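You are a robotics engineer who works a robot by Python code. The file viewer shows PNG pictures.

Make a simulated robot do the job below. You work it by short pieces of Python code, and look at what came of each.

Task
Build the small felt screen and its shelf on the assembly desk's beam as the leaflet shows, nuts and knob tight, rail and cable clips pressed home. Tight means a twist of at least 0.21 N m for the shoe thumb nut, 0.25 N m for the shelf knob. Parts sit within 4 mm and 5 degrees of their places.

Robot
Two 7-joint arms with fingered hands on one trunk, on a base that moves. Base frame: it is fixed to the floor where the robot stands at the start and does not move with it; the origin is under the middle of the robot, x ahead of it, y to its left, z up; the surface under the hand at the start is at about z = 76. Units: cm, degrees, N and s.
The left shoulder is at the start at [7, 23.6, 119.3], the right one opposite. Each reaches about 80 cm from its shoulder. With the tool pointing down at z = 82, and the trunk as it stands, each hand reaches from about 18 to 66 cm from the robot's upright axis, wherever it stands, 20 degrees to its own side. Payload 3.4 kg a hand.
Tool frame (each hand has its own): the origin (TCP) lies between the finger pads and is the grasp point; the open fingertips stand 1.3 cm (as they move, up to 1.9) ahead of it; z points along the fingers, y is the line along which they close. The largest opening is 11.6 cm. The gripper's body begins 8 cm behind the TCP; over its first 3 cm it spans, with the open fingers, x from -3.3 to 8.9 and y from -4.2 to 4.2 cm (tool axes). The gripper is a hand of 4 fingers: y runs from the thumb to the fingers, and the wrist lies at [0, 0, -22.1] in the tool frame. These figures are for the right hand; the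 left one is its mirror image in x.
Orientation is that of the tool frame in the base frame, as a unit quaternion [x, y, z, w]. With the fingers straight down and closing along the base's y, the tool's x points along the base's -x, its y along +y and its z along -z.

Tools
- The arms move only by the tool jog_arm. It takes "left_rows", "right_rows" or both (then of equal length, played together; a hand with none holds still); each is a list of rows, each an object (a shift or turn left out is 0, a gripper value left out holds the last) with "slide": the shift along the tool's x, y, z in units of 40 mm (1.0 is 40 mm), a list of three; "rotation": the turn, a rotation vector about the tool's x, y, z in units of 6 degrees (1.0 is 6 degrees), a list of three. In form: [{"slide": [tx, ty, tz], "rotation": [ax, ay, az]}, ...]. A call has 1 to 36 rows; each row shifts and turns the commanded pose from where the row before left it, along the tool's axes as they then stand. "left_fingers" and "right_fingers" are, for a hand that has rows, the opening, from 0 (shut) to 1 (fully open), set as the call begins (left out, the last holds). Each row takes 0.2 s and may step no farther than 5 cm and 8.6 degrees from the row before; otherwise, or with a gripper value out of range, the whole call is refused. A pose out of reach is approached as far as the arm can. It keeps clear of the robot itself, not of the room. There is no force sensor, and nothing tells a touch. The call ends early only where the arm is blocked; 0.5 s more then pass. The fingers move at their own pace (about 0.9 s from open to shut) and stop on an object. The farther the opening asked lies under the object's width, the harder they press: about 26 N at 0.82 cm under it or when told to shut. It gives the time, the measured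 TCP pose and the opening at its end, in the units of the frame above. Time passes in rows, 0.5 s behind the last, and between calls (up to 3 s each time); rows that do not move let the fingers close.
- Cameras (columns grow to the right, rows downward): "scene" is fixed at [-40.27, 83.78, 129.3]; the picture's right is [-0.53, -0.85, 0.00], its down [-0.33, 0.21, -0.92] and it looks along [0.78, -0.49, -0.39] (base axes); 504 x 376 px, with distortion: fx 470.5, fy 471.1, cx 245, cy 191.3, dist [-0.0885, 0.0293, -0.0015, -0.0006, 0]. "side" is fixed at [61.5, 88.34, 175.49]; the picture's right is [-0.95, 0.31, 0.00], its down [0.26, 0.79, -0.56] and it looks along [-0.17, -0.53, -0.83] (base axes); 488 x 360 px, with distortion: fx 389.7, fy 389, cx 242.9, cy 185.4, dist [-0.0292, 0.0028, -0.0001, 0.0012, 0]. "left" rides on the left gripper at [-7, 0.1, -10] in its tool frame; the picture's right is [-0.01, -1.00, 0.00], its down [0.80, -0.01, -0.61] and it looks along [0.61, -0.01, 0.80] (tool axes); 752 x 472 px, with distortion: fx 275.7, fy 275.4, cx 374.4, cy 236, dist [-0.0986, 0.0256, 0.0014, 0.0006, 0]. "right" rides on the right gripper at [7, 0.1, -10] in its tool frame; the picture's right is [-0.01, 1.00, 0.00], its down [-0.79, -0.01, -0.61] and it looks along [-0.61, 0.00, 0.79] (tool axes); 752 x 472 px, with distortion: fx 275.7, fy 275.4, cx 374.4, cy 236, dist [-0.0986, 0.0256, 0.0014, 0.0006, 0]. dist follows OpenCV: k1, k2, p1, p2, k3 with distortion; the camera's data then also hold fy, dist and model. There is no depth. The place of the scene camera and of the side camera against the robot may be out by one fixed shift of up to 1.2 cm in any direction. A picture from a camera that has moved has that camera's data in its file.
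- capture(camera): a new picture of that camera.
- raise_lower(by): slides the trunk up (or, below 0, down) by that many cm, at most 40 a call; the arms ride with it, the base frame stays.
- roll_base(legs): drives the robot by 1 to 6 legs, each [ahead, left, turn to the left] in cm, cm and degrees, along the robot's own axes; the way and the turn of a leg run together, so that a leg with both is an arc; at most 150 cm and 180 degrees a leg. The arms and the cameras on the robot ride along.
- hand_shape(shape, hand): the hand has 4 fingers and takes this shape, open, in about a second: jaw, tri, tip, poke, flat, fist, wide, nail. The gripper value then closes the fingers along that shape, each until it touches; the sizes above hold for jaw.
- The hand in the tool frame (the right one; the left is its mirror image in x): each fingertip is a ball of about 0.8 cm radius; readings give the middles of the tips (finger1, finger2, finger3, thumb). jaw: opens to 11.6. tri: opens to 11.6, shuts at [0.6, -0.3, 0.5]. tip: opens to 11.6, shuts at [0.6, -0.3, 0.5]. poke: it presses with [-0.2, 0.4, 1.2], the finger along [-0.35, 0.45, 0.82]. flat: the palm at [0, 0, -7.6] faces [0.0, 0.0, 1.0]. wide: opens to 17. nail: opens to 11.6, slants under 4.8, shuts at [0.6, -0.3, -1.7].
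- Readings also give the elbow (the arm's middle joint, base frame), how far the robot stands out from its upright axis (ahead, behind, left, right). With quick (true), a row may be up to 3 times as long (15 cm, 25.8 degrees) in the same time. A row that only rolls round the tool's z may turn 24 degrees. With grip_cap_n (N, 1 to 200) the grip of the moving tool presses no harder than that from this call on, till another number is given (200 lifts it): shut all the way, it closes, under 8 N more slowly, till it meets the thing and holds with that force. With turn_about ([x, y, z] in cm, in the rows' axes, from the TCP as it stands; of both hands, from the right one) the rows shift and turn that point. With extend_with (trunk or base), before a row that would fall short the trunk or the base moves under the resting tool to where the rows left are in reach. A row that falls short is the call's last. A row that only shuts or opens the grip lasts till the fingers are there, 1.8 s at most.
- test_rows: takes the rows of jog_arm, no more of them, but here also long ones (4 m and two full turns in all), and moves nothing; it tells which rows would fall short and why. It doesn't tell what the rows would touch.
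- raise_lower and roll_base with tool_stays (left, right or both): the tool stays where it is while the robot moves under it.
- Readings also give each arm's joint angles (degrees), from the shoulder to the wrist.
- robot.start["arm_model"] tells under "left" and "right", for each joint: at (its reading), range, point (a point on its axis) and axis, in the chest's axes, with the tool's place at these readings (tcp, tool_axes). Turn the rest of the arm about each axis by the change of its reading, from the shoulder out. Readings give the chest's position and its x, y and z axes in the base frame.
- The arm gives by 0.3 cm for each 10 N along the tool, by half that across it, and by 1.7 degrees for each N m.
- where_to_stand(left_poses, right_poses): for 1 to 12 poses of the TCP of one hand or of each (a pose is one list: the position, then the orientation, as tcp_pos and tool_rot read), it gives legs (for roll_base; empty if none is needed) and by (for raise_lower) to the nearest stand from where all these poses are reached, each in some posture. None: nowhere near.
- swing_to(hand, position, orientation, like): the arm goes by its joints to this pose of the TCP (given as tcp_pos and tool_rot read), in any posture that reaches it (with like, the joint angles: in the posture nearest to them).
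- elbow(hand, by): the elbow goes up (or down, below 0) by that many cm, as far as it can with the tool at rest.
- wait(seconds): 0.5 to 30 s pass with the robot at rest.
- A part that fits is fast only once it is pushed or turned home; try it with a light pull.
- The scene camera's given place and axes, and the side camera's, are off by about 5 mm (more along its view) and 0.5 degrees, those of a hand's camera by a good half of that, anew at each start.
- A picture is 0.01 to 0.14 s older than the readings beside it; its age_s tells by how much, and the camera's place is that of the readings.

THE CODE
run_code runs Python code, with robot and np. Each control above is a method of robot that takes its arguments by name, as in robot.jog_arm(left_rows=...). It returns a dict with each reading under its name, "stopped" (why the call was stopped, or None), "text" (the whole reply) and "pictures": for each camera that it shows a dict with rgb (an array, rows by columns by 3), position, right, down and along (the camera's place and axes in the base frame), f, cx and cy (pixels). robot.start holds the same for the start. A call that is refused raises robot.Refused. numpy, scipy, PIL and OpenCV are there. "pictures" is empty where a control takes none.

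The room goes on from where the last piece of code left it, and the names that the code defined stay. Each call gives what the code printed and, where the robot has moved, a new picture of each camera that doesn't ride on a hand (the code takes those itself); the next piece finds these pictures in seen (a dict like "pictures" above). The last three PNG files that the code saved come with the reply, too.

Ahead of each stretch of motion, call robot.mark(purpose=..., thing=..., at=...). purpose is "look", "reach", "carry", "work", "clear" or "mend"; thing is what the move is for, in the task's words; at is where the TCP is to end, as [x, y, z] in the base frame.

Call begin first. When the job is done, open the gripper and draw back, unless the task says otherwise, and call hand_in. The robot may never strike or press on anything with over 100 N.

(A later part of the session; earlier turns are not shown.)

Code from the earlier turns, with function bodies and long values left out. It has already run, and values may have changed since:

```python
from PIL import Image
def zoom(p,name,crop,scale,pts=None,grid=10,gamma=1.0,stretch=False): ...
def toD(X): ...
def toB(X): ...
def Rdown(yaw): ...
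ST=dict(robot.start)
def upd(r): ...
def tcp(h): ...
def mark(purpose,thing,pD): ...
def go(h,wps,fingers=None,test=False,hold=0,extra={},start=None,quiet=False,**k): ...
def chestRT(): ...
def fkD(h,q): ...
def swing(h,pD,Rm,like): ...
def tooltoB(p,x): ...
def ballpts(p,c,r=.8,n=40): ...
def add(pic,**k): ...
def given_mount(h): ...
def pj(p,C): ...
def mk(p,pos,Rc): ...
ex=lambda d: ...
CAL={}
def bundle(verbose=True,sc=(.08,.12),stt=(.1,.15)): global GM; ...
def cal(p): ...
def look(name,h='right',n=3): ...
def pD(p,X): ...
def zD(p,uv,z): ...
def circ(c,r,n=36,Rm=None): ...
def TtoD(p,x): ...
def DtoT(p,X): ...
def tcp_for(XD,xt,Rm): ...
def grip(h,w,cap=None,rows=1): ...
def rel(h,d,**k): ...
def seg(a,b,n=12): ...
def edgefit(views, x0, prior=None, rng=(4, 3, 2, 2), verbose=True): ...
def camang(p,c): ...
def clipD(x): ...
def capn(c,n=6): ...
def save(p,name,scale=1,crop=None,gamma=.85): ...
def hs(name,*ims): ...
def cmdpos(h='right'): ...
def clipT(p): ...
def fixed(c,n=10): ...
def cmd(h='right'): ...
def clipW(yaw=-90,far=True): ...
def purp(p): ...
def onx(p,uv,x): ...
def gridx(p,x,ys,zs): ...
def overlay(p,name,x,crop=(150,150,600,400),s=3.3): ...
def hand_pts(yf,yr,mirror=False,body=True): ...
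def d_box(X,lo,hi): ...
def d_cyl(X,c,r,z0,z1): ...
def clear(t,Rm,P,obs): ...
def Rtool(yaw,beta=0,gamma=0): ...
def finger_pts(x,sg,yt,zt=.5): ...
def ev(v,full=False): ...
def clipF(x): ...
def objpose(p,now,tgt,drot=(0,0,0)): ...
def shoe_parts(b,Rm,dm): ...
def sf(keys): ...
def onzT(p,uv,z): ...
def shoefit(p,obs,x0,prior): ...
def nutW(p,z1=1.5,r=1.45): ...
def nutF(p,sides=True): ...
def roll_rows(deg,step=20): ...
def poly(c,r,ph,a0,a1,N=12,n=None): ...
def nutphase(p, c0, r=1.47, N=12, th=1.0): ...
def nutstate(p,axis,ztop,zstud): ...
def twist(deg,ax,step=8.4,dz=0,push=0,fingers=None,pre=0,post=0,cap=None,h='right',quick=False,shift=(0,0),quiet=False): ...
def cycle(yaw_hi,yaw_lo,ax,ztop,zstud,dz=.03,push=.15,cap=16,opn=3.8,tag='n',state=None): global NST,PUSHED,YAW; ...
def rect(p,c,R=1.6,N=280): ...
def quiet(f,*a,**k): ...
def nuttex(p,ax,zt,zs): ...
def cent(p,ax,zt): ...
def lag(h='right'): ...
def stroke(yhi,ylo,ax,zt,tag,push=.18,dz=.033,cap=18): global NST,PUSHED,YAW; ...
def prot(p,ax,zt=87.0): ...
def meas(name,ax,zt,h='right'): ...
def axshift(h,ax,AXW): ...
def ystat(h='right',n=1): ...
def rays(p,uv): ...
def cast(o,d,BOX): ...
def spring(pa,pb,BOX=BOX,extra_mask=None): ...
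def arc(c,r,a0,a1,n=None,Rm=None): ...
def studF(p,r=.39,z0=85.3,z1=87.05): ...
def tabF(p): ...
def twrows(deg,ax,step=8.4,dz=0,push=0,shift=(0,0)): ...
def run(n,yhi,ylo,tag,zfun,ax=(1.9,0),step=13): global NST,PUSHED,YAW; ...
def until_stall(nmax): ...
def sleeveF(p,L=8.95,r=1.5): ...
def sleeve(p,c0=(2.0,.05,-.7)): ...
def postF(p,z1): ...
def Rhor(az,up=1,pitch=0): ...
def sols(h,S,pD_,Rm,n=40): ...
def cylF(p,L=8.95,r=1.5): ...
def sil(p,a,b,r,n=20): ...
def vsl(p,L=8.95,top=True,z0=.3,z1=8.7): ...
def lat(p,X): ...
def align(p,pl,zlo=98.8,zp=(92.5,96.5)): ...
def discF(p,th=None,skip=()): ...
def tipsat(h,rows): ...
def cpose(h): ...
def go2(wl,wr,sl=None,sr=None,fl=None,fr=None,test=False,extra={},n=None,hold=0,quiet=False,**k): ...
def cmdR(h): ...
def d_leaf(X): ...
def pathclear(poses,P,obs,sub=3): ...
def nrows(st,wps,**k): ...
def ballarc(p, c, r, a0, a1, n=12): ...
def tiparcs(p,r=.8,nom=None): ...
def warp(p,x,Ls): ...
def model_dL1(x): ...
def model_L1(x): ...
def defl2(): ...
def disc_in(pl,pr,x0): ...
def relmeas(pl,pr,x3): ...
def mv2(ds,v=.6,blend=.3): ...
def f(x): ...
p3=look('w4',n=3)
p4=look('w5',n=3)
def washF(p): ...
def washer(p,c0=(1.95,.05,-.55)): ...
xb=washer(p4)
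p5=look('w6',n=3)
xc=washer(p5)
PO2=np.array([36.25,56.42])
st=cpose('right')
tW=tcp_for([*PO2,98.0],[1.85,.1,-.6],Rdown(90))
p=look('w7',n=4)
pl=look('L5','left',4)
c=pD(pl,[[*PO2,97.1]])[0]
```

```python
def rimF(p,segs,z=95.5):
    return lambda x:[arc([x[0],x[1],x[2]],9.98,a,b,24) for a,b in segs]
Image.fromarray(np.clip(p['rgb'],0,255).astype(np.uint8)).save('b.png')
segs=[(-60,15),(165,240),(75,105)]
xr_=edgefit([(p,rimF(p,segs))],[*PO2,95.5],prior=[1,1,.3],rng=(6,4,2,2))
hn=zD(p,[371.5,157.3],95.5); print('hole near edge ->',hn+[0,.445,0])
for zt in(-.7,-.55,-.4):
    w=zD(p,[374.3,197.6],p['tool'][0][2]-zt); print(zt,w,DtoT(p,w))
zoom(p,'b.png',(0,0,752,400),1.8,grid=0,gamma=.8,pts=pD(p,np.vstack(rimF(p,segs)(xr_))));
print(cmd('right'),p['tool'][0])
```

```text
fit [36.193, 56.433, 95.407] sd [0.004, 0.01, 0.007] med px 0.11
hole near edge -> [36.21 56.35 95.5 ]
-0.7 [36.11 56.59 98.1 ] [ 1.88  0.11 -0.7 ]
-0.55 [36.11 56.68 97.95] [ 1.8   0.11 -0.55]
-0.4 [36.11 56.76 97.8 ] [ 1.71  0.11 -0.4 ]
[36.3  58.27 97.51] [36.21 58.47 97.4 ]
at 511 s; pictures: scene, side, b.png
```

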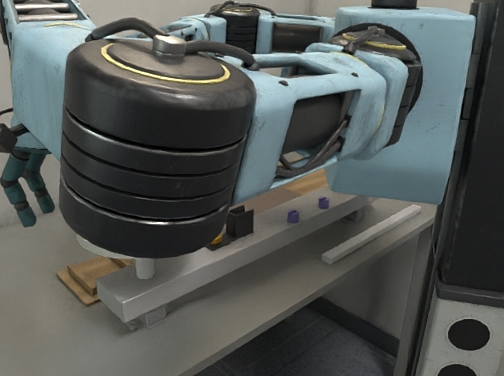

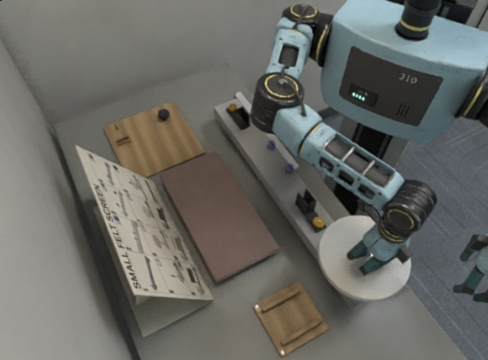

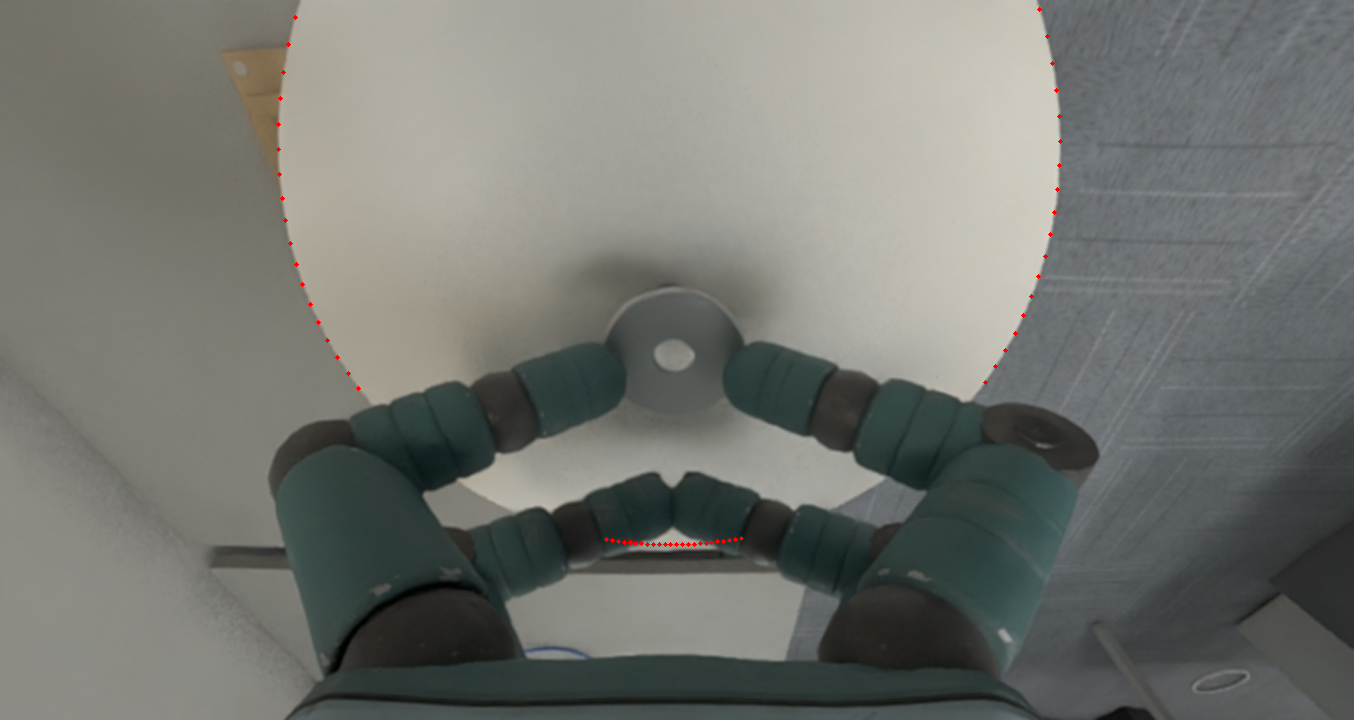

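```python
st=cpose('right')
go('right',[(st[0]+[.09,-.22,-.55],st[1])],start=st,v=.35)
p=look('w8',n=4)
xr2=edgefit([(p,rimF(p,segs[:2]))],xr_,prior=[1,1,.3],rng=(4,2,2)); w=zD(p,[374.3,197.6],p['tool'][0][2]+.55); print('washer',w,'post-washer',xr2[:2]-w[:2])
zoom(p,'n.png',(345,170,405,225),14,grid=10,gamma=.8,stretch=True,pts=pD(p,circ([xr2[0],xr2[1],xr2[2]+1.62],.33,10)));
```

```text
right t 512.5 pD [36.44 58.08 96.92] rpy [ 0.16 -0.02 90.22] w 1.23 q [95.0, -9.3, -96.5, 72.8, -83.0, 84.4, 111.4] elbow [ 44.89  28.67 121.73] chest z 119.78
fit [36.207, 56.451, 95.377] sd [0.003, 0.008, 0.006] med px 0.05
washer [36.27 56.34 97.48] post-washer [-0.06  0.12]
at 512 s; pictures: scene, side, n.png
```

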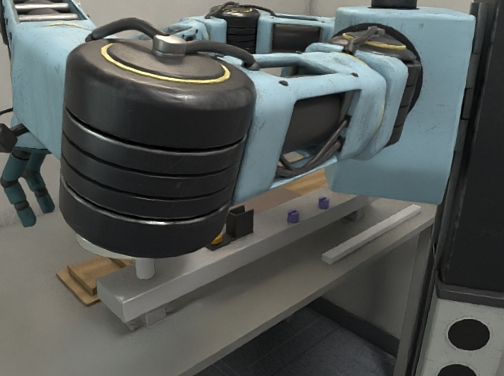

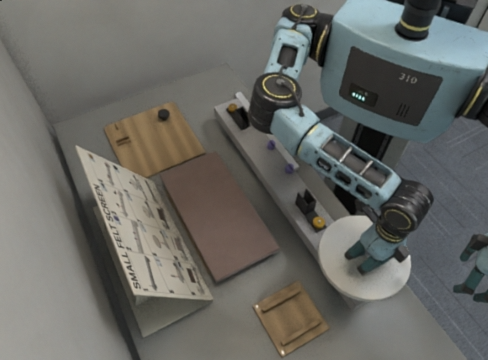

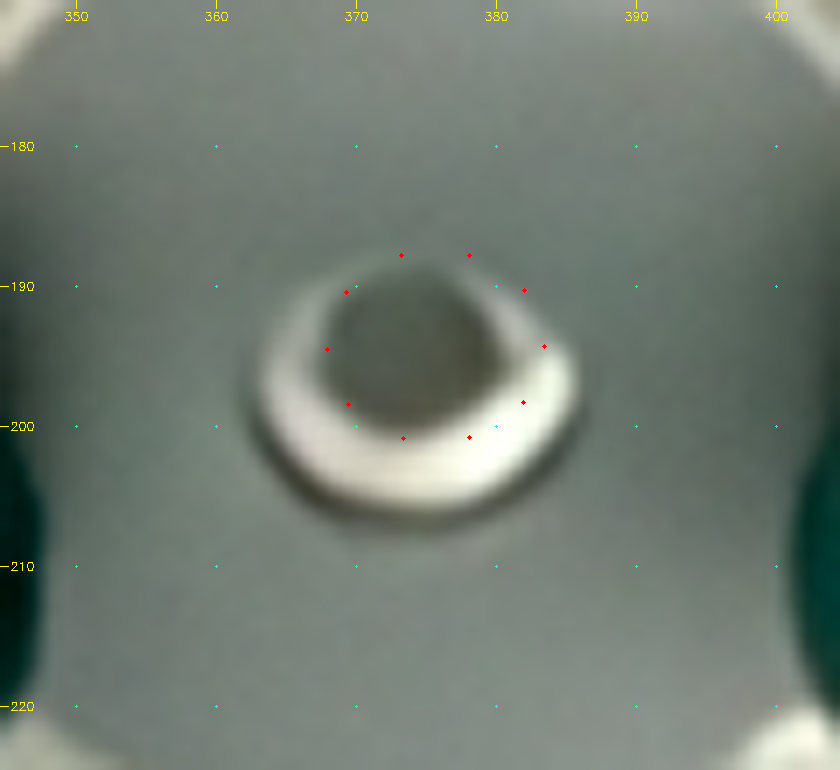

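```python
st=cpose('right')
go('right',[(st[0]+[0,.07,-.2],st[1]),(st[0]+[0,.07,-1.0],st[1])],start=st,v=.3,blend=.1); ystat()
p=look('w9',n=3)
zoom(p,'n.png',(320,140,430,250),7,grid=10,gamma=.8,stretch=True);
```

```text
right t 513.7 pD [36.41 58.13 96.19] rpy [ 0.16 -0.02 90.22] w 1.23 q [94.3, -9.6, -97.1, 72.5, -83.5, 83.7, 111.3] elbow [ 44.59  28.55 121.36] chest z 119.78
  lag 0.22 defl(tool) [-0.   -0.03 -0.28] w 1.23 [[1.85, 1.93, -1.69], [-1.92, 0.48, -1.87], [-1.85, -0.63, -1.89], [1.87, -1.68, -1.7]]
at 514 s; pictures: scene, side, n.png
```

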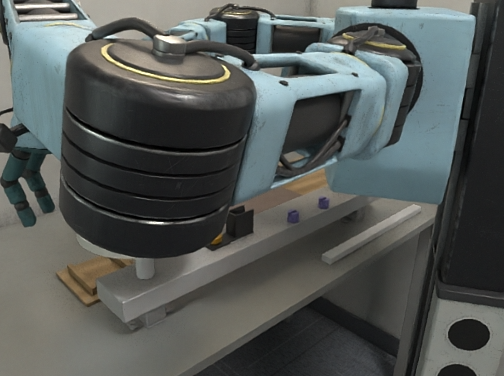

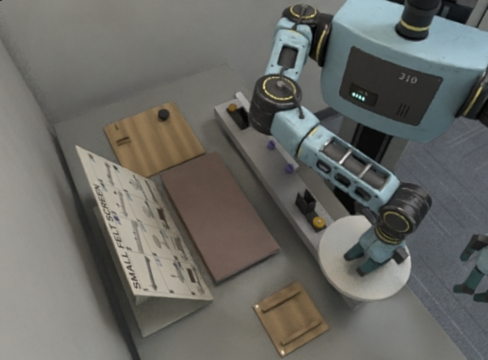

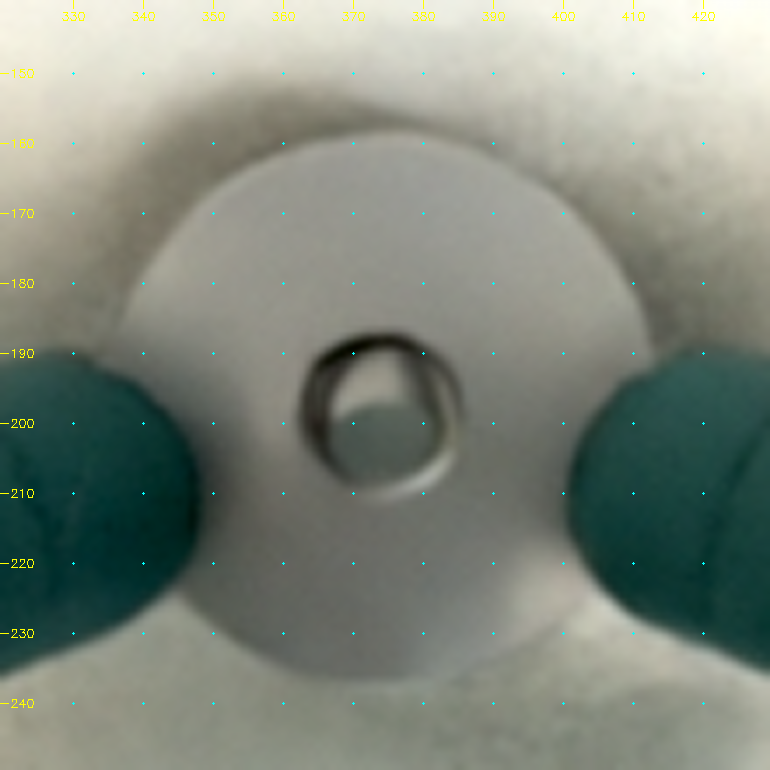

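```python
st=cpose('right')
go('right',[(st[0]+[0,.03,-.7],st[1])],start=st,v=.3); ystat()
p=look('w10',n=3)
zoom(p,'n.png',(320,140,430,250),7,grid=10,gamma=.8,stretch=True);
```

```text
right t 515.0 pD [36.38 58.24 95.27] rpy [ 0.16 -0.02 90.22] w 1.22 q [93.5, -9.7, -97.9, 72.4, -84.1, 82.8, 111.3] elbow [ 44.51  28.85 120.98] chest z 119.78
  lag 0.22 defl(tool) [-0.07 -0.03 -0.07] w 1.22 [[1.91, 1.82, -1.83], [-1.92, 0.48, -1.87], [-1.85, -0.63, -1.89], [1.87, -1.68, -1.7]]
at 515 s; pictures: scene, side, n.png
```

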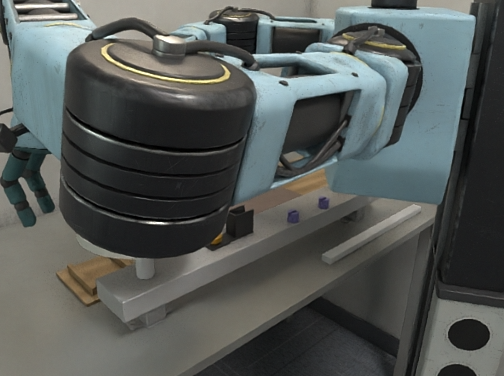

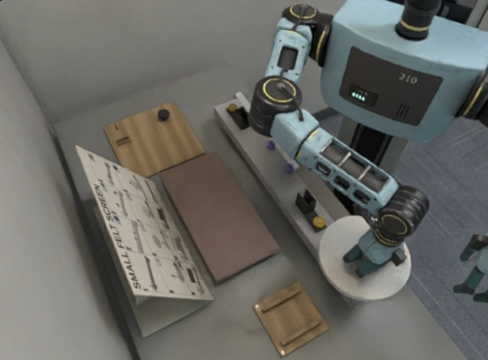

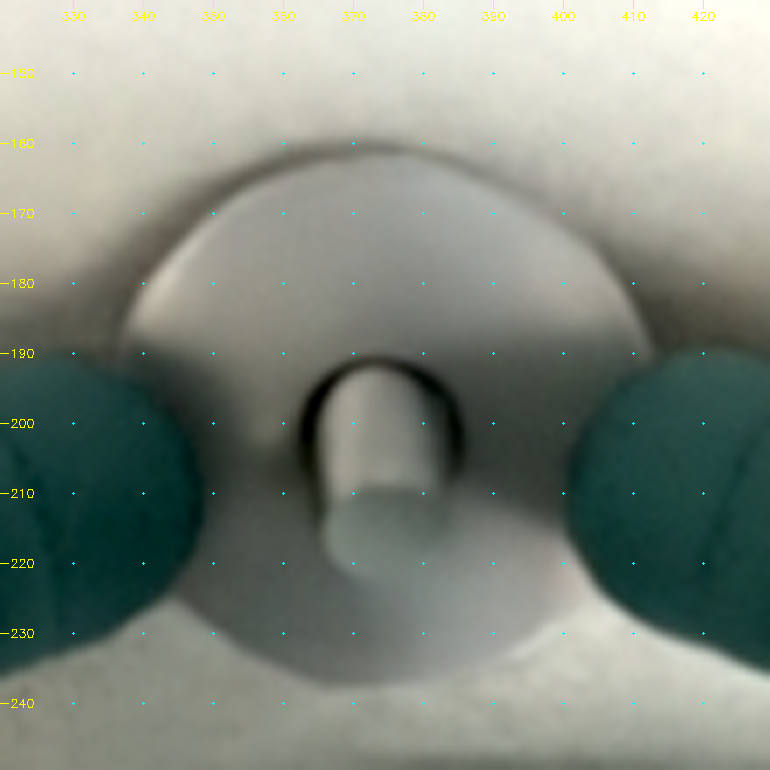

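```python
mark('clear','washer',[37,56,103])
grip('right',4.3,cap=200,rows=1)
st=cpose('right'); go('right',[(st[0]+[0,0,4],st[1]),([38,55,103],Rdown(100))],start=st,v=2,w=6)
p=look('w11',n=4); pl=look('L6','left',4)
xr3=edgefit([(p,rimF(p,[(-50,20),(175,245)]))],xr_,prior=[1,1,.3],rng=(4,2,2))
xw3=edgefit([(p,lambda x:[arc(x[:3],1.59,0,350,40)])],xr3+[0,0,.18],prior=[1,1,.02],rng=(4,2,2))
xp3=edgefit([(p,lambda x:[arc(x[:3],.33,0,340,16)])],xr3+[0,0,1.62],prior=[1,1,.02],rng=(3,2,1.5))
c=pD(p,[xr3])[0]; c2=pD(pl,[xr3])[0]
hs('n.png',zoom(p,None,(c[0]-40,c[1]-40,c[0]+40,c[1]+40),8,grid=0,gamma=.8,pts=pD(p,np.vstack([circ(xw3,1.59,12),circ(xp3,.33,6)]))),zoom(pl,None,(c2[0]-40,c2[1]-40,c2[0]+40,c2[1]+40),8,grid=0,gamma=.8))
```

```text
t 516.1 width 4.24 [[1.92, 2.75, -1.53], [-1.9, 2.57, -1.51], [-1.93, -2.67, -1.56], [1.87, -2.69, -1.52]]
right t 518.2 pD [ 38.06  54.99 102.93] rpy [ -0.22   0.12 100.06] w 4.24 q [100.5, -1.6, -91.3, 81.3, -79.6, 90.0, 102.7] elbow [ 46.98  25.45 124.64] chest z 119.78
fit [36.267, 56.426, 95.392] sd [0.005, 0.008, 0.014] med px 0.12
fit [36.453, 56.1, 96.143] sd [0.016, 0.034, 0.075] med px 0.28
fit [36.277, 56.445, 97.012] sd [0.017, 0.025, 0.02] med px 0.26
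at 518 s; pictures: scene, side, n.png
```

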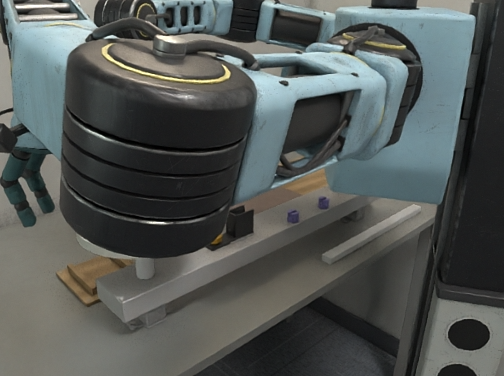

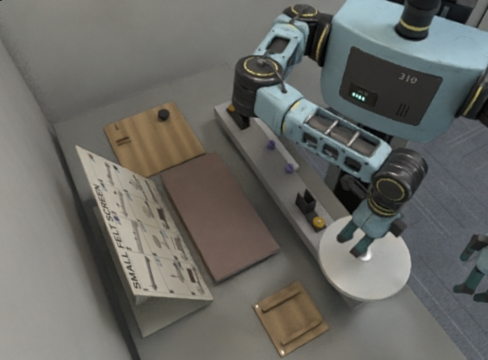

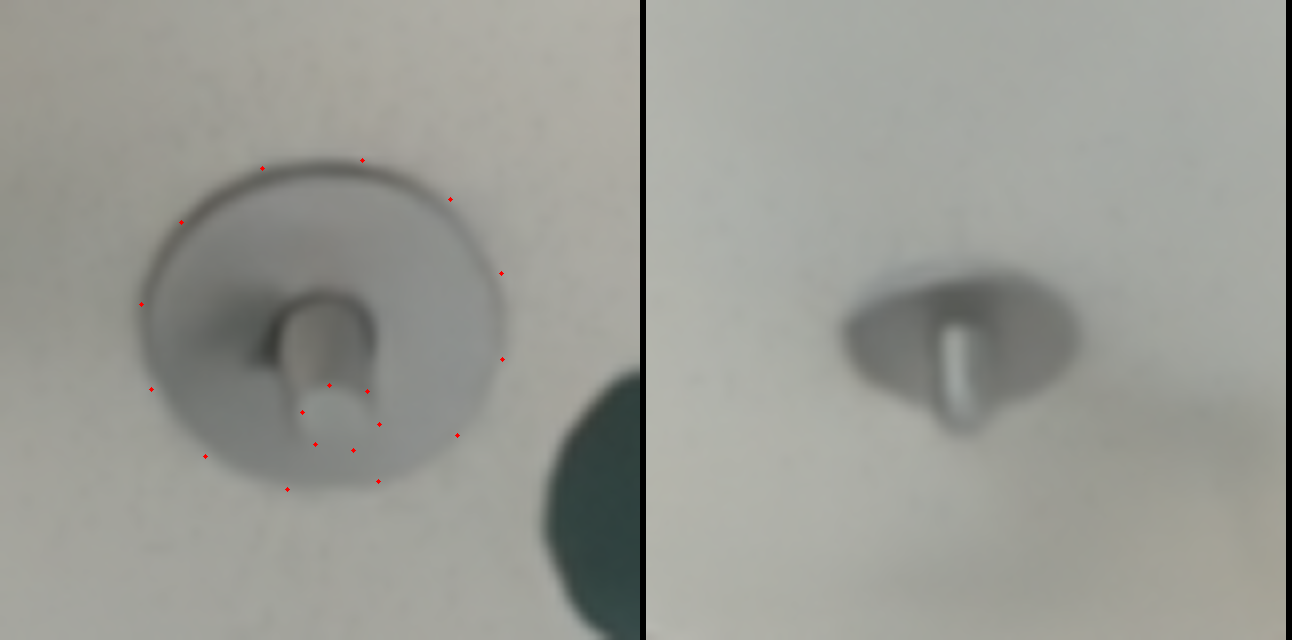

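```python
def f(x):
    c=np.array(x[:3]); an=camang(p,c); return [arc(c,1.59,an+110,an+250,24),arc(c-[0,0,.2],1.59,an-70,an+70,24)]
xw3=edgefit([(p,f)],xr3+[0,0,.2],prior=[.05,.05,.5],rng=(3,2,1.5))
KN=np.array([54.81,-21.34,79.2]); mark('reach','knob',KN+[0,0,-.2])
r=upd(robot.hand_shape(shape='jaw',hand='right'))
st=cpose('right'); wps=[([48,30,103],Rdown(140)),([55,-8,95],Rdown(205)),([54.8,-21.3,88],Rdown(225)),([54.8,-21.34,83.0],Rdown(225))]
go('right',wps,start=st,v=4,w=8,test=True)
```

```text
fit [36.369, 56.315, 95.773] sd [0.017, 0.031, 0.066] med px 0.26
every row is in reach
right fingertips at the last pose, as now bent (base frame): [[64.1, -12.4, 82.5], [62.1, -15.6, 82.5], [51.5, -8.5, 82.5], [53.5, -5.3, 82.5]]
at 519 s; pictures: scene, side
```

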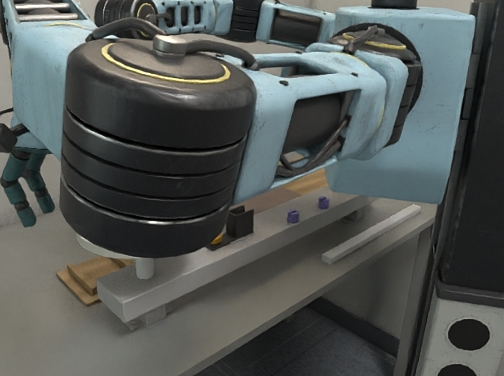

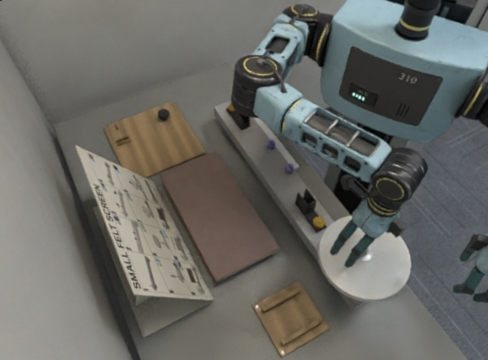

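```python
go('right',wps,start=st,v=4,w=8,fingers=5.2/11.6); YAW=225
p=look('k1',n=4)
def knobF(p,th=1.0,r=None):
    def f(x):
        c=np.array(x[:3]); an=camang(p,c); r_=r or x[3]; return [arc(c,r_,0,355,60),arc(c-[0,0,x[4] if r is None else th],r_,an-55,an+55,20)]
    return f
xk=edgefit([(p,knobF(p))],np.r_[KN,1.95,1.1],prior=[1,1,.02,.2,.4],rng=(6,4,3,2)); print(DtoT(p,xk[:3]),p['tool'][0],cmd('right'))
zoom(p,'n.png',(300,100,450,260),6,grid=10,gamma=.6,pts=pD(p,np.vstack(knobF(p)(xk))[::3]));
```

```text
right t 525.0 pD [ 54.89 -21.35  82.84] rpy [  -0.25    0.26 -135.28] w 5.19 q [92.5, 122.3, -116.0, 91.0, -91.6, 66.1, -135.4] elbow [ 26.7  -18.36 117.56] chest z 119.27
fit [54.835, -21.343, 79.2, 1.979, 0.799] sd [0.012, 0.011, 0.02, 0.007, 0.054] med px 0.22
[ 0.   -0.04  3.68] [ 54.86 -21.39  82.88] [ 54.79 -21.3   83.05]
at 525 s; pictures: scene, side, n.png
```

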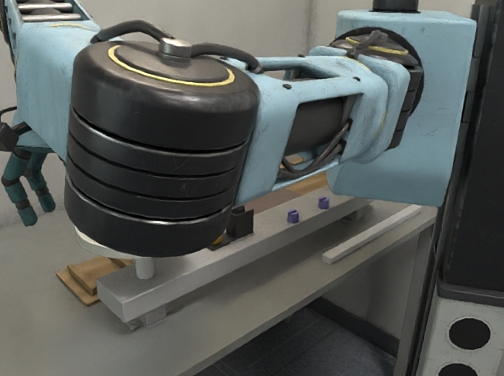

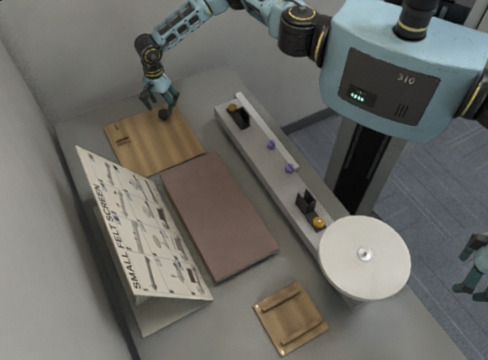

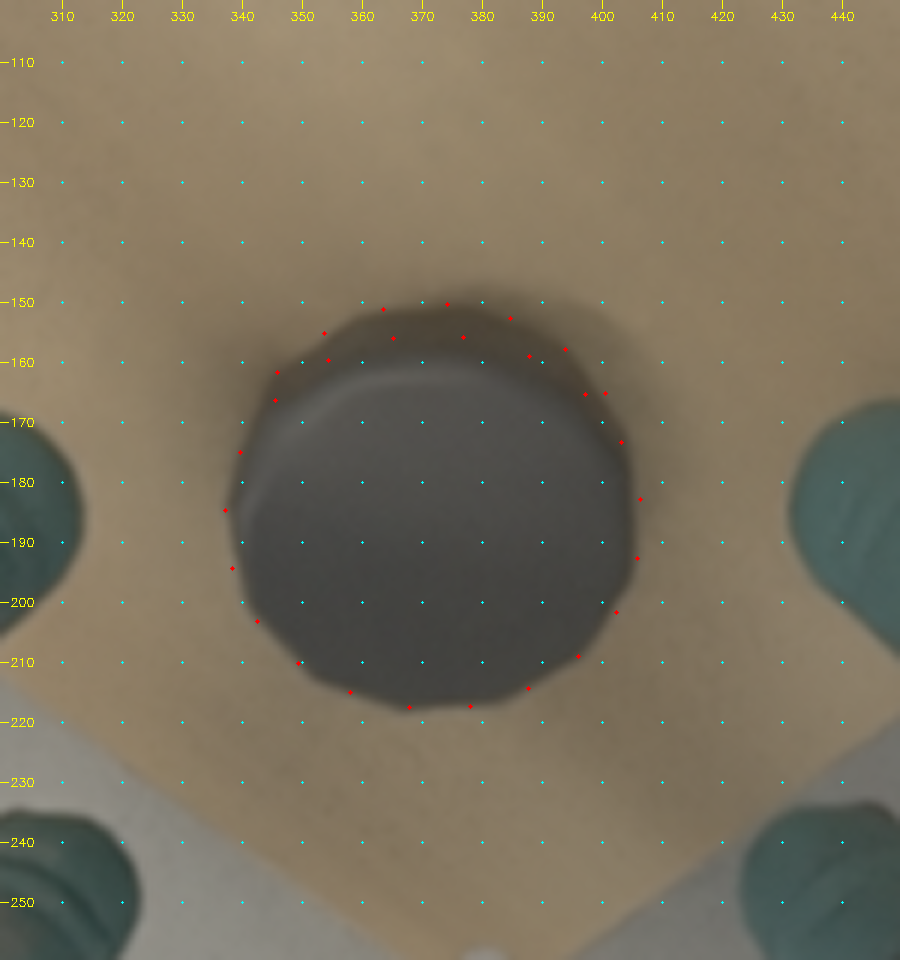

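```python
def knobF(p,r=1.92,th=1.3):
    def f(x):
        c=np.array(x[:3]); an=camang(p,c); Rm=ex([x[3],x[4],0]) if len(x)>3 else np.eye(3); return [arc(c,r,an+100,an+260,30,Rm=Rm),arc(c,r,an-50,an+50,20,Rm=Rm),arc(c+Rm@[0,0,-th],r,an-60,an+60,20,Rm=Rm)]
    return f
c0=zD(p,[372,189.5],79.2); xk=edgefit([(p,knobF(p))],c0,prior=[1,1,.1],rng=(2.5,2,2)); print(DtoT(p,xk))
st=cpose('right'); go('right',[(np.r_[xk[:2],79.0],Rdown(225))],start=st,v=1.3)
p1=look('k2',n=3); xk1=edgefit([(p1,knobF(p1))],xk,prior=[1,1,.2],rng=(4,3,2,2)); e=DtoT(p1,xk1); print(e)
if np.hypot(e[0],e[1])<.3:
    grip('right',0,cap=15,rows=6); p2=look('k3',n=3)
    mark('carry','knob',[36.25,56.42,98.8])
    st=cpose('right'); go('right',[(st[0]+[0,0,4],st[1])],start=st,v=1.3); p3=look('k4',n=3); print(ST['right_fingertips'])
    hs('n.png',*[zoom(q,None,(300,140,450,300),4,grid=0,gamma=.6) for q in(p1,p2,p3)])
```

```text
fit [54.723, -21.462, 79.104] sd [0.014, 0.013, 0.032] med px 0.29
[-0.16 -0.03  3.78]
right t 526.7 pD [ 54.81 -21.5   78.97] rpy [  -0.25    0.26 -135.28] w 5.19 q [93.8, 118.4, -124.6, 86.5, -89.7, 58.7, -136.2] elbow [ 28.33 -17.97 116.95] chest z 119.27
fit [54.672, -21.425, 79.195] sd [0.011, 0.011, 0.019] med px 0.25
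[ 0.01 -0.03 -0.19]
t 529.0 width 2.25 [[1.93, 1.84, 0.37], [-1.91, 1.64, 0.46], [-1.91, -1.54, 0.48], [1.93, -1.72, 0.42]]
right t 530.7 pD [ 54.76 -21.35  82.9 ] rpy [  -0.25    0.26 -135.28] w 2.25 q [90.4, 122.2, -114.8, 91.4, -90.6, 65.5, -135.4] elbow [ 26.93 -18.42 117.86] chest z 119.08
[[1.93, 1.84, 0.37], [-1.91, 1.64, 0.46], [-1.91, -1.54, 0.48], [1.93, -1.72, 0.42]]
at 531 s; pictures: scene, side, n.png
```

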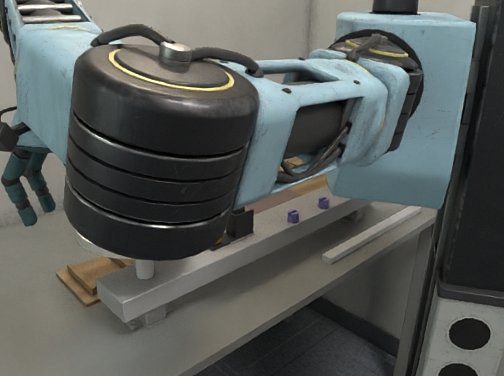

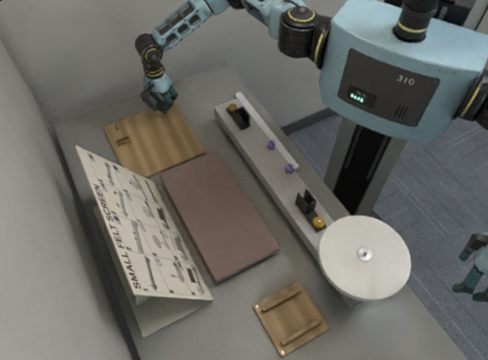

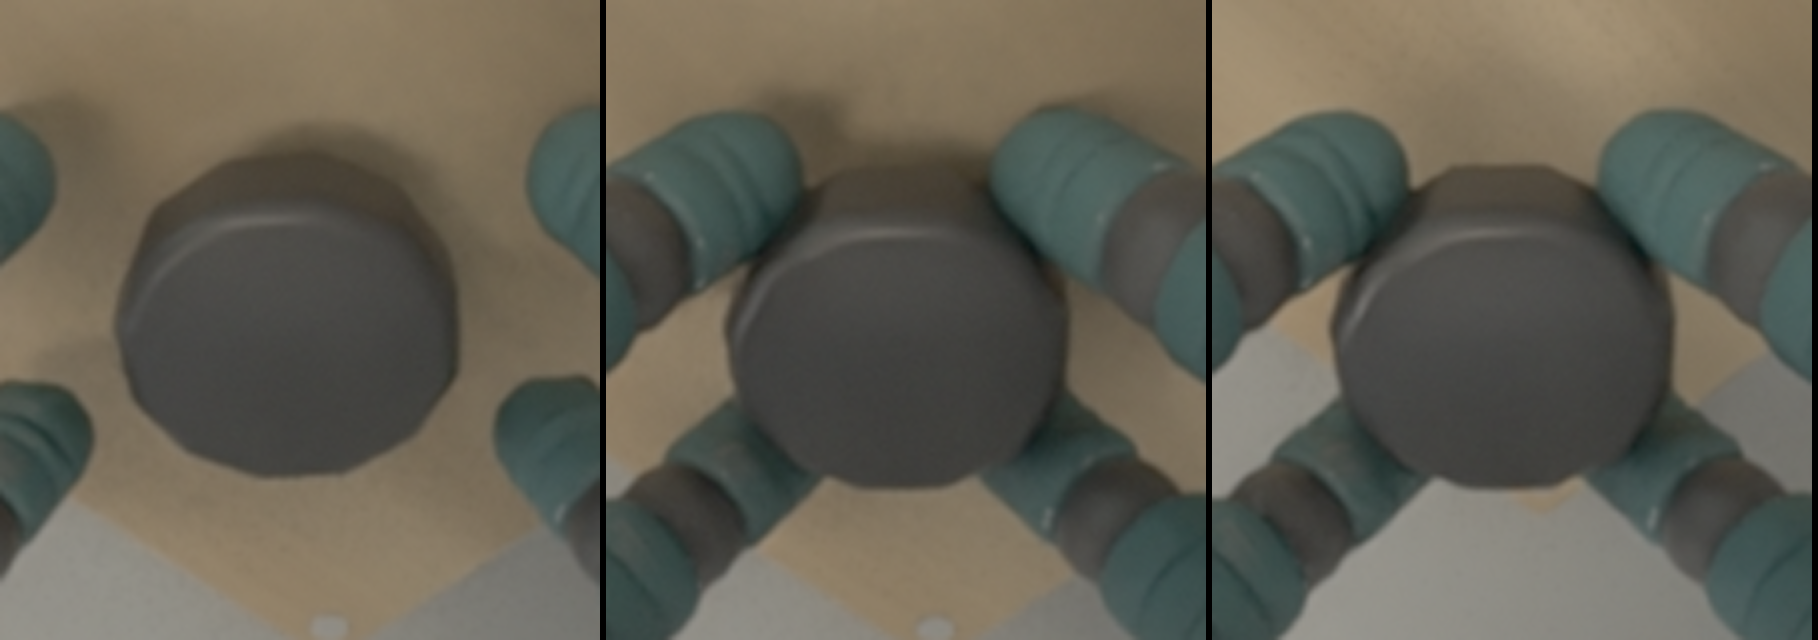

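```python
def knobG(p,r=1.93,th=1.3):
    def f(x):
        c=np.array(x[:3]); an=camang(p,c); Rm=ex([x[3],x[4],0]); return [arc(c,r,an+105,an+255,30,Rm=Rm),arc(c,r-.03,an-45,an+45,20,Rm=Rm),arc(c+Rm@[0,0,-th],r,an-22,an+22,10,Rm=Rm)]
    return f
def knob(p,c0):
    x=edgefit([(p,knobG(p))],np.r_[TtoD(p,c0)[0],0,0],prior=[1,1,.1,4,4],rng=(3,2,1.5),verbose=False); lo=x[:3]+ex(np.r_[x[3:5],0])@[0,0,-2.6]; print('knob',x,'top in tool',DtoT(p,x[:3]),'bottom',DtoT(p,lo)); return x,lo
xa,_=knob(p1,e); xb,_=knob(p2,[-.2,.05,-.2]); xc,_=knob(p3,[-.2,.05,-.2])
hs('n.png',*[zoom(q,None,(320,160,430,275),5,grid=0,gamma=.6,pts=pD(q,np.vstack(knobG(q)(x_))[::2])) for q,x_ in((p1,xa),(p3,xc))])
st=cpose('right'); wps=[([55,-14,93],Rdown(240)),([48,25,104],Rdown(305)),([38,51,106],Rdown(340)),([*PO2,105],Rdown(345))]
go('right',wps,start=st,v=3.6,w=8,test=True)
```

```text
knob [ 54.68 -21.45  79.21   2.22  -0.38] top in tool [ 0.   -0.   -0.21] bottom [ 0.08 -0.05  2.39]
knob [ 54.69 -21.68  79.26   5.39   2.28] top in tool [-0.15  0.17 -0.27] bottom [-0.06 -0.07  2.31]
knob [ 54.62 -21.48  83.19   0.1    0.7 ] top in tool [-0.13  0.03 -0.22] bottom [-0.15  0.01  2.38]
every row is in reach
right fingertips at the last pose, as now bent (base frame): [[23.1, 64.2, 104.6], [26.9, 63.7, 104.6], [26.6, 60.5, 104.6], [22.8, 60.6, 104.6]]
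at 531 s; pictures: scene, side, n.png
```

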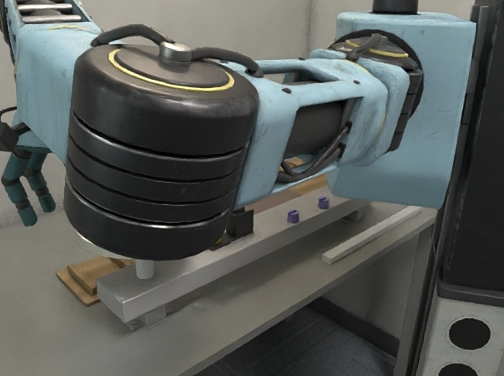

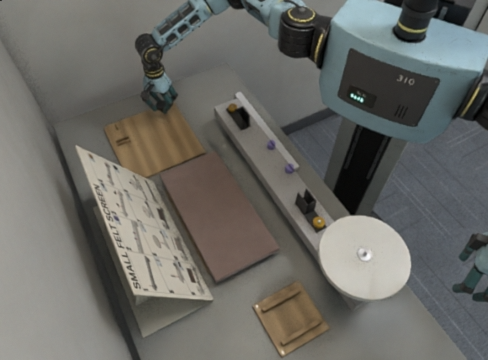

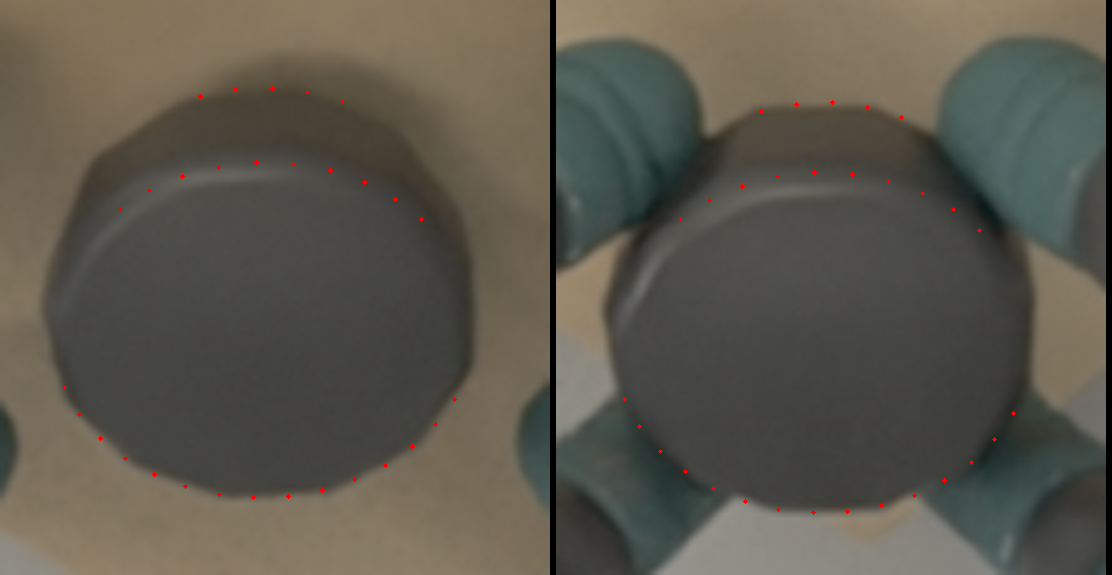

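```python
KT=np.array([-.14,.03,0]); tK=tcp_for([*PO2,100.3],KT,Rdown(345))
wps=[([55,-14,93],Rdown(240)),([48,25,103],Rdown(305)),([38,52,104],Rdown(341)),(tK+[0,0,2],Rdown(345)),(tK,Rdown(345))]
go('right',wps,start=st,v=3.6,w=8,blend=2); YAW=345
p=look('k5',n=4); pl=look('L7','left',4)
xk,lo=knob(p,[-.14,.03,-.22]); segs=[(195,275),(55,135)]
xr4=edgefit([(p,rimF(p,segs))],[*PO2,95.4],prior=[1,1,.3],rng=(6,4,2,2)); print('post-knob',xr4[:2]-xk[:2], xr4[:2]-lo[:2])
zoom(p,'b.png',(0,0,752,400),1.5,grid=0,gamma=.8,pts=pD(p,np.vstack(rimF(p,segs)(xr4))));
c=pD(pl,[[*PO2,97.1]])[0]; zoom(pl,'n.png',(c[0]-50,c[1]-35,c[0]+50,c[1]+55),9,grid=10,gamma=.7,pts=pD(pl,[[*PO2,97.0],[*PO2,95.6]]));
```

```text
right t 537.6 pD [ 36.24  56.52 100.18] rpy [ -0.12   0.22 -15.1 ] w 2.21 q [92.3, -5.7, -87.9, 78.6, -88.0, 92.2, -140.5] elbow [ 45.96  27.65 121.2 ] chest z 120.03
knob [ 36.33  56.37 100.46  -1.55   0.74] top in tool [-0.15 -0.01 -0.27] bottom [-0.14 -0.08  2.33]
fit [36.306, 56.371, 95.373] sd [0.007, 0.004, 0.01] med px 0.12
post-knob [-0.03  0.  ] [0.01 0.08]
at 538 s; pictures: scene, side, b.png, n.png
```

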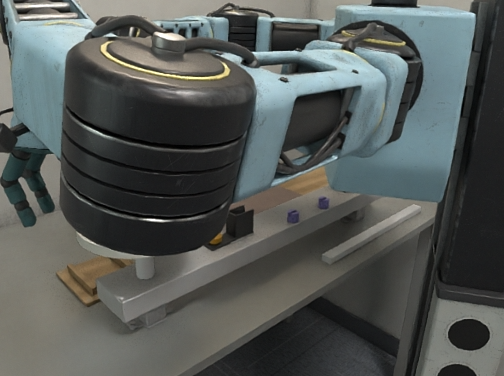

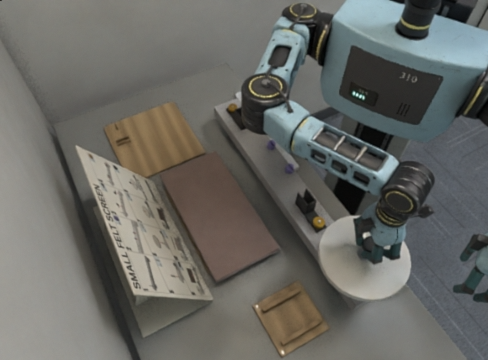

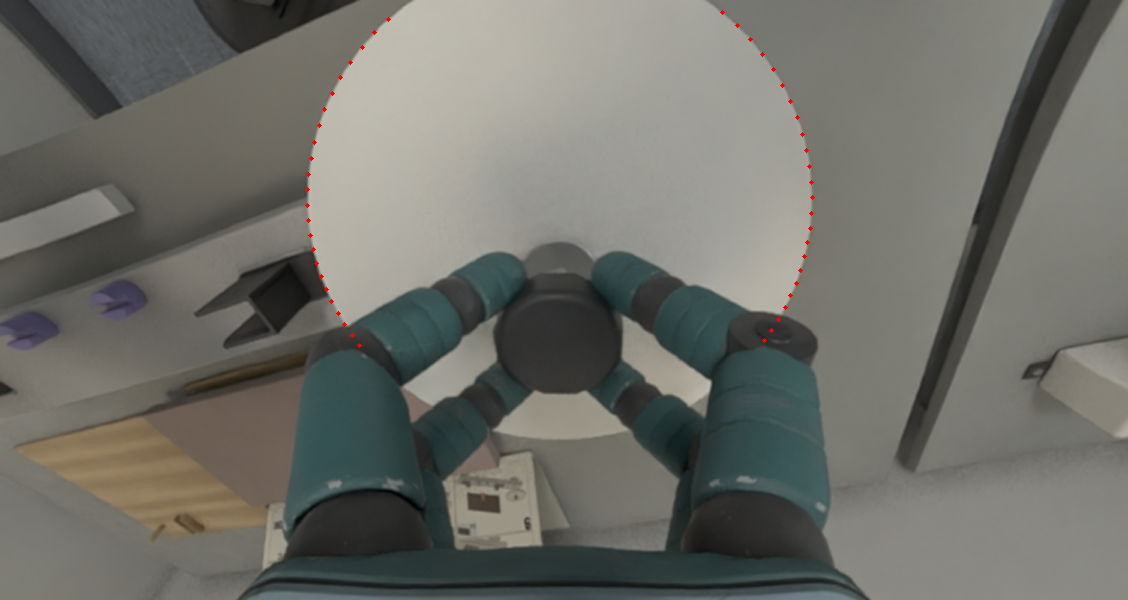

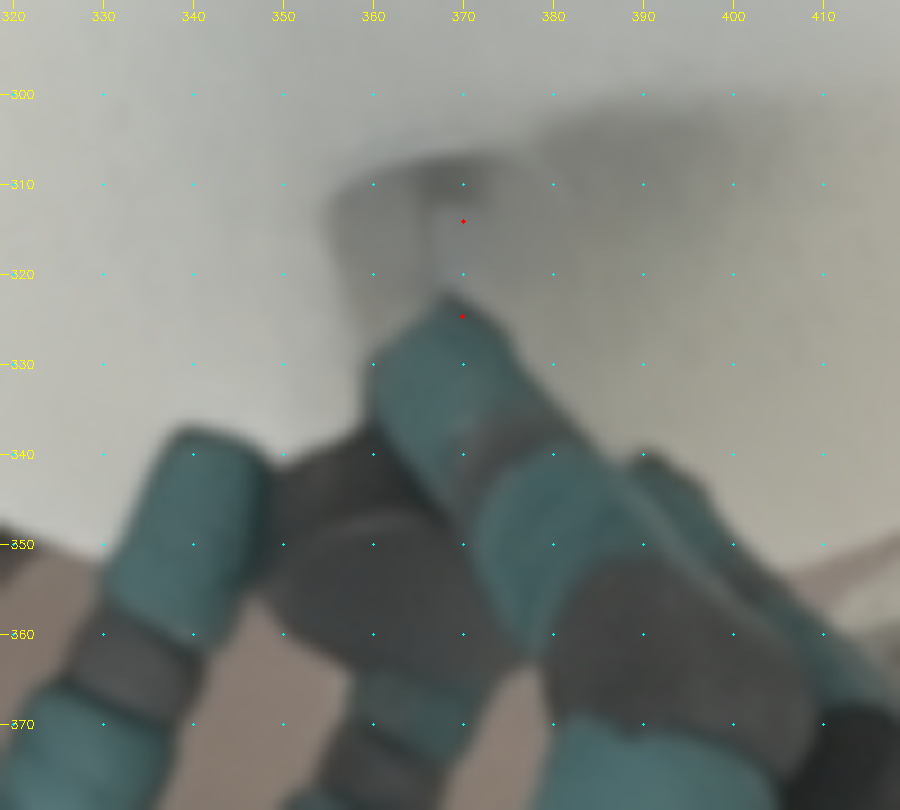

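```python
st=cpose('right'); print(st[0]); ystat()
go('right',[(st[0]+[0,.03,-1.35],st[1])],start=st,v=.4); ystat()
p=look('k6',n=3); xk,lo=knob(p,[-.14,.03,-.22]); xr5=edgefit([(p,rimF(p,segs))],xr4,prior=[1,1,.3],rng=(4,2,2)); print('knob top over shelf',xk[2]-xr5[2],'post-knob',xr5[:2]-xk[:2])
if tcp('right')[0][2]-cmd('right')[2]<.2:
    st=cpose('right'); go('right',[(st[0]+[0,0,-.75],st[1])],start=st,v=.3); ystat()
    p=look('k7',n=3); xk,lo=knob(p,[-.14,.03,-.22]); xr5=edgefit([(p,rimF(p,segs))],xr4,prior=[1,1,.3],rng=(4,2,2)); print('knob top over shelf',xk[2]-xr5[2],'post-knob',xr5[:2]-xk[:2])
zoom(p,'n.png',(300,140,450,300),5,grid=0,gamma=.6);
```

```text
[ 36.1   56.43 100.33]
  lag -0.10 defl(tool) [-0.11  0.13  0.15] w 2.21 [[1.87, 1.66, 0.44], [-1.85, 1.5, 0.36], [-1.97, -1.5, 0.43], [1.95, -1.73, 0.31]]
right t 539.5 pD [36.19 56.42 99.23] rpy [ -0.12   0.22 -15.1 ] w 2.21 q [91.3, -5.8, -88.8, 78.6, -88.7, 91.3, -140.5] elbow [ 46.22  27.53 120.63] chest z 120.02
  lag -0.10 defl(tool) [-0.09  0.02 -0.3 ] w 2.21 [[1.87, 1.66, 0.44], [-1.87, 1.5, 0.44], [-1.97, -1.5, 0.43], [1.95, -1.73, 0.31]]
knob [36.31 56.35 99.42  3.04 -0.61] top in tool [-0.23  0.01 -0.22] bottom [-0.23  0.16  2.38]
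fit [36.308, 56.372, 95.381] sd [0.007, 0.004, 0.01] med px 0.11
knob top over shelf 4.0364282777792795 post-knob [-0.01  0.02]
at 540 s; pictures: scene, side, n.png
```

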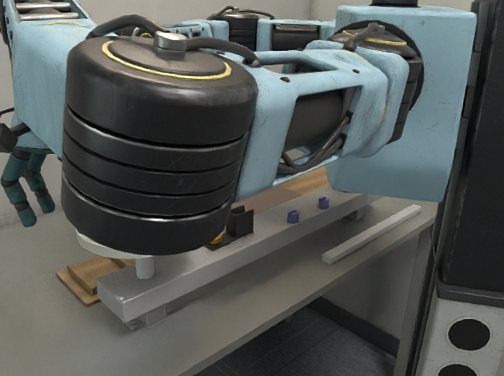

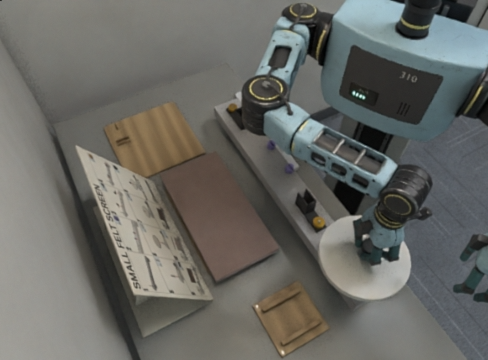

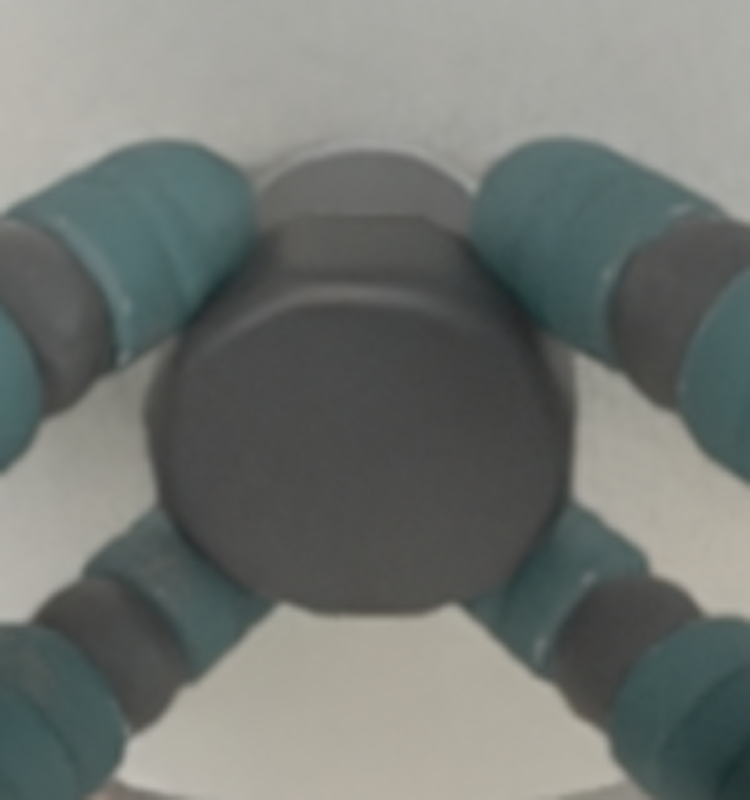

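```python
pl2=look('L8','left',4); c=pD(pl,[[*PO2,97.1]])[0]
hs('n.png',*[zoom(q,None,(320,160,430,275),5,grid=0,gamma=.6) for q in(CAL['k4'],CAL['k5'],CAL['k6'])])
hs('a.png',*[zoom(q,None,(c[0]-40,c[1]-30,c[0]+40,c[1]+50),9,grid=0,gamma=.7,stretch=True) for q in(pl,pl2)])
for k in ('k5','k6'):
    q=CAL[k]; a0=camang(q,np.r_[PO2,95.6]); xw=edgefit([(q,lambda x:[arc([x[0],x[1],95.4],1.59,a0-40,a0+40,20)])],PO2,rng=(3,2,1.5)); print(k,q['tool'][0])
for k,q in CAL.items():
    if q.get('hand')=='right':
        o=toD(np.array(q['position'])); v=o-[54.75,-21.4,77.5]; uv=pD(q,[[54.75,-21.4,77.5]])[0]; el=np.degrees(np.arcsin(v[2]/np.linalg.norm(v)))
        if 20<uv[0]<730 and 10<uv[1]<360 and (toB([54.75,-21.4,77.5])-q['position'])@q['along']>0 and el<48 and np.linalg.norm(v)<34 and k[0]!='k': print(k,np.round(uv),round(el),round(np.linalg.norm(v)),end='; ')
```

```text
fit [36.506, 56.254] sd [0.008, 0.015] med px 0.15
k5 [ 36.19  56.42 100.19]
fit [36.272, 56.389] sd [0.011, 0.017] med px 0.18
k6 [36.09 56.4  99.2 ]
R29 [344. 308.] 38 23; R30 [344. 308.] 38 23; R37 [220. 235.] 44 20; R38 [221. 235.] 44 20; R52 [720.  82.] 40 31; n18n [549. 275.] 36 34; n18o [683. 139.] 38 32; n18p [672. 161.] 38 32; sv2 [589. 183.] 44 25; sv3 [591. 182.] 44 25;
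at 540 s; pictures: n.png, a.png
```

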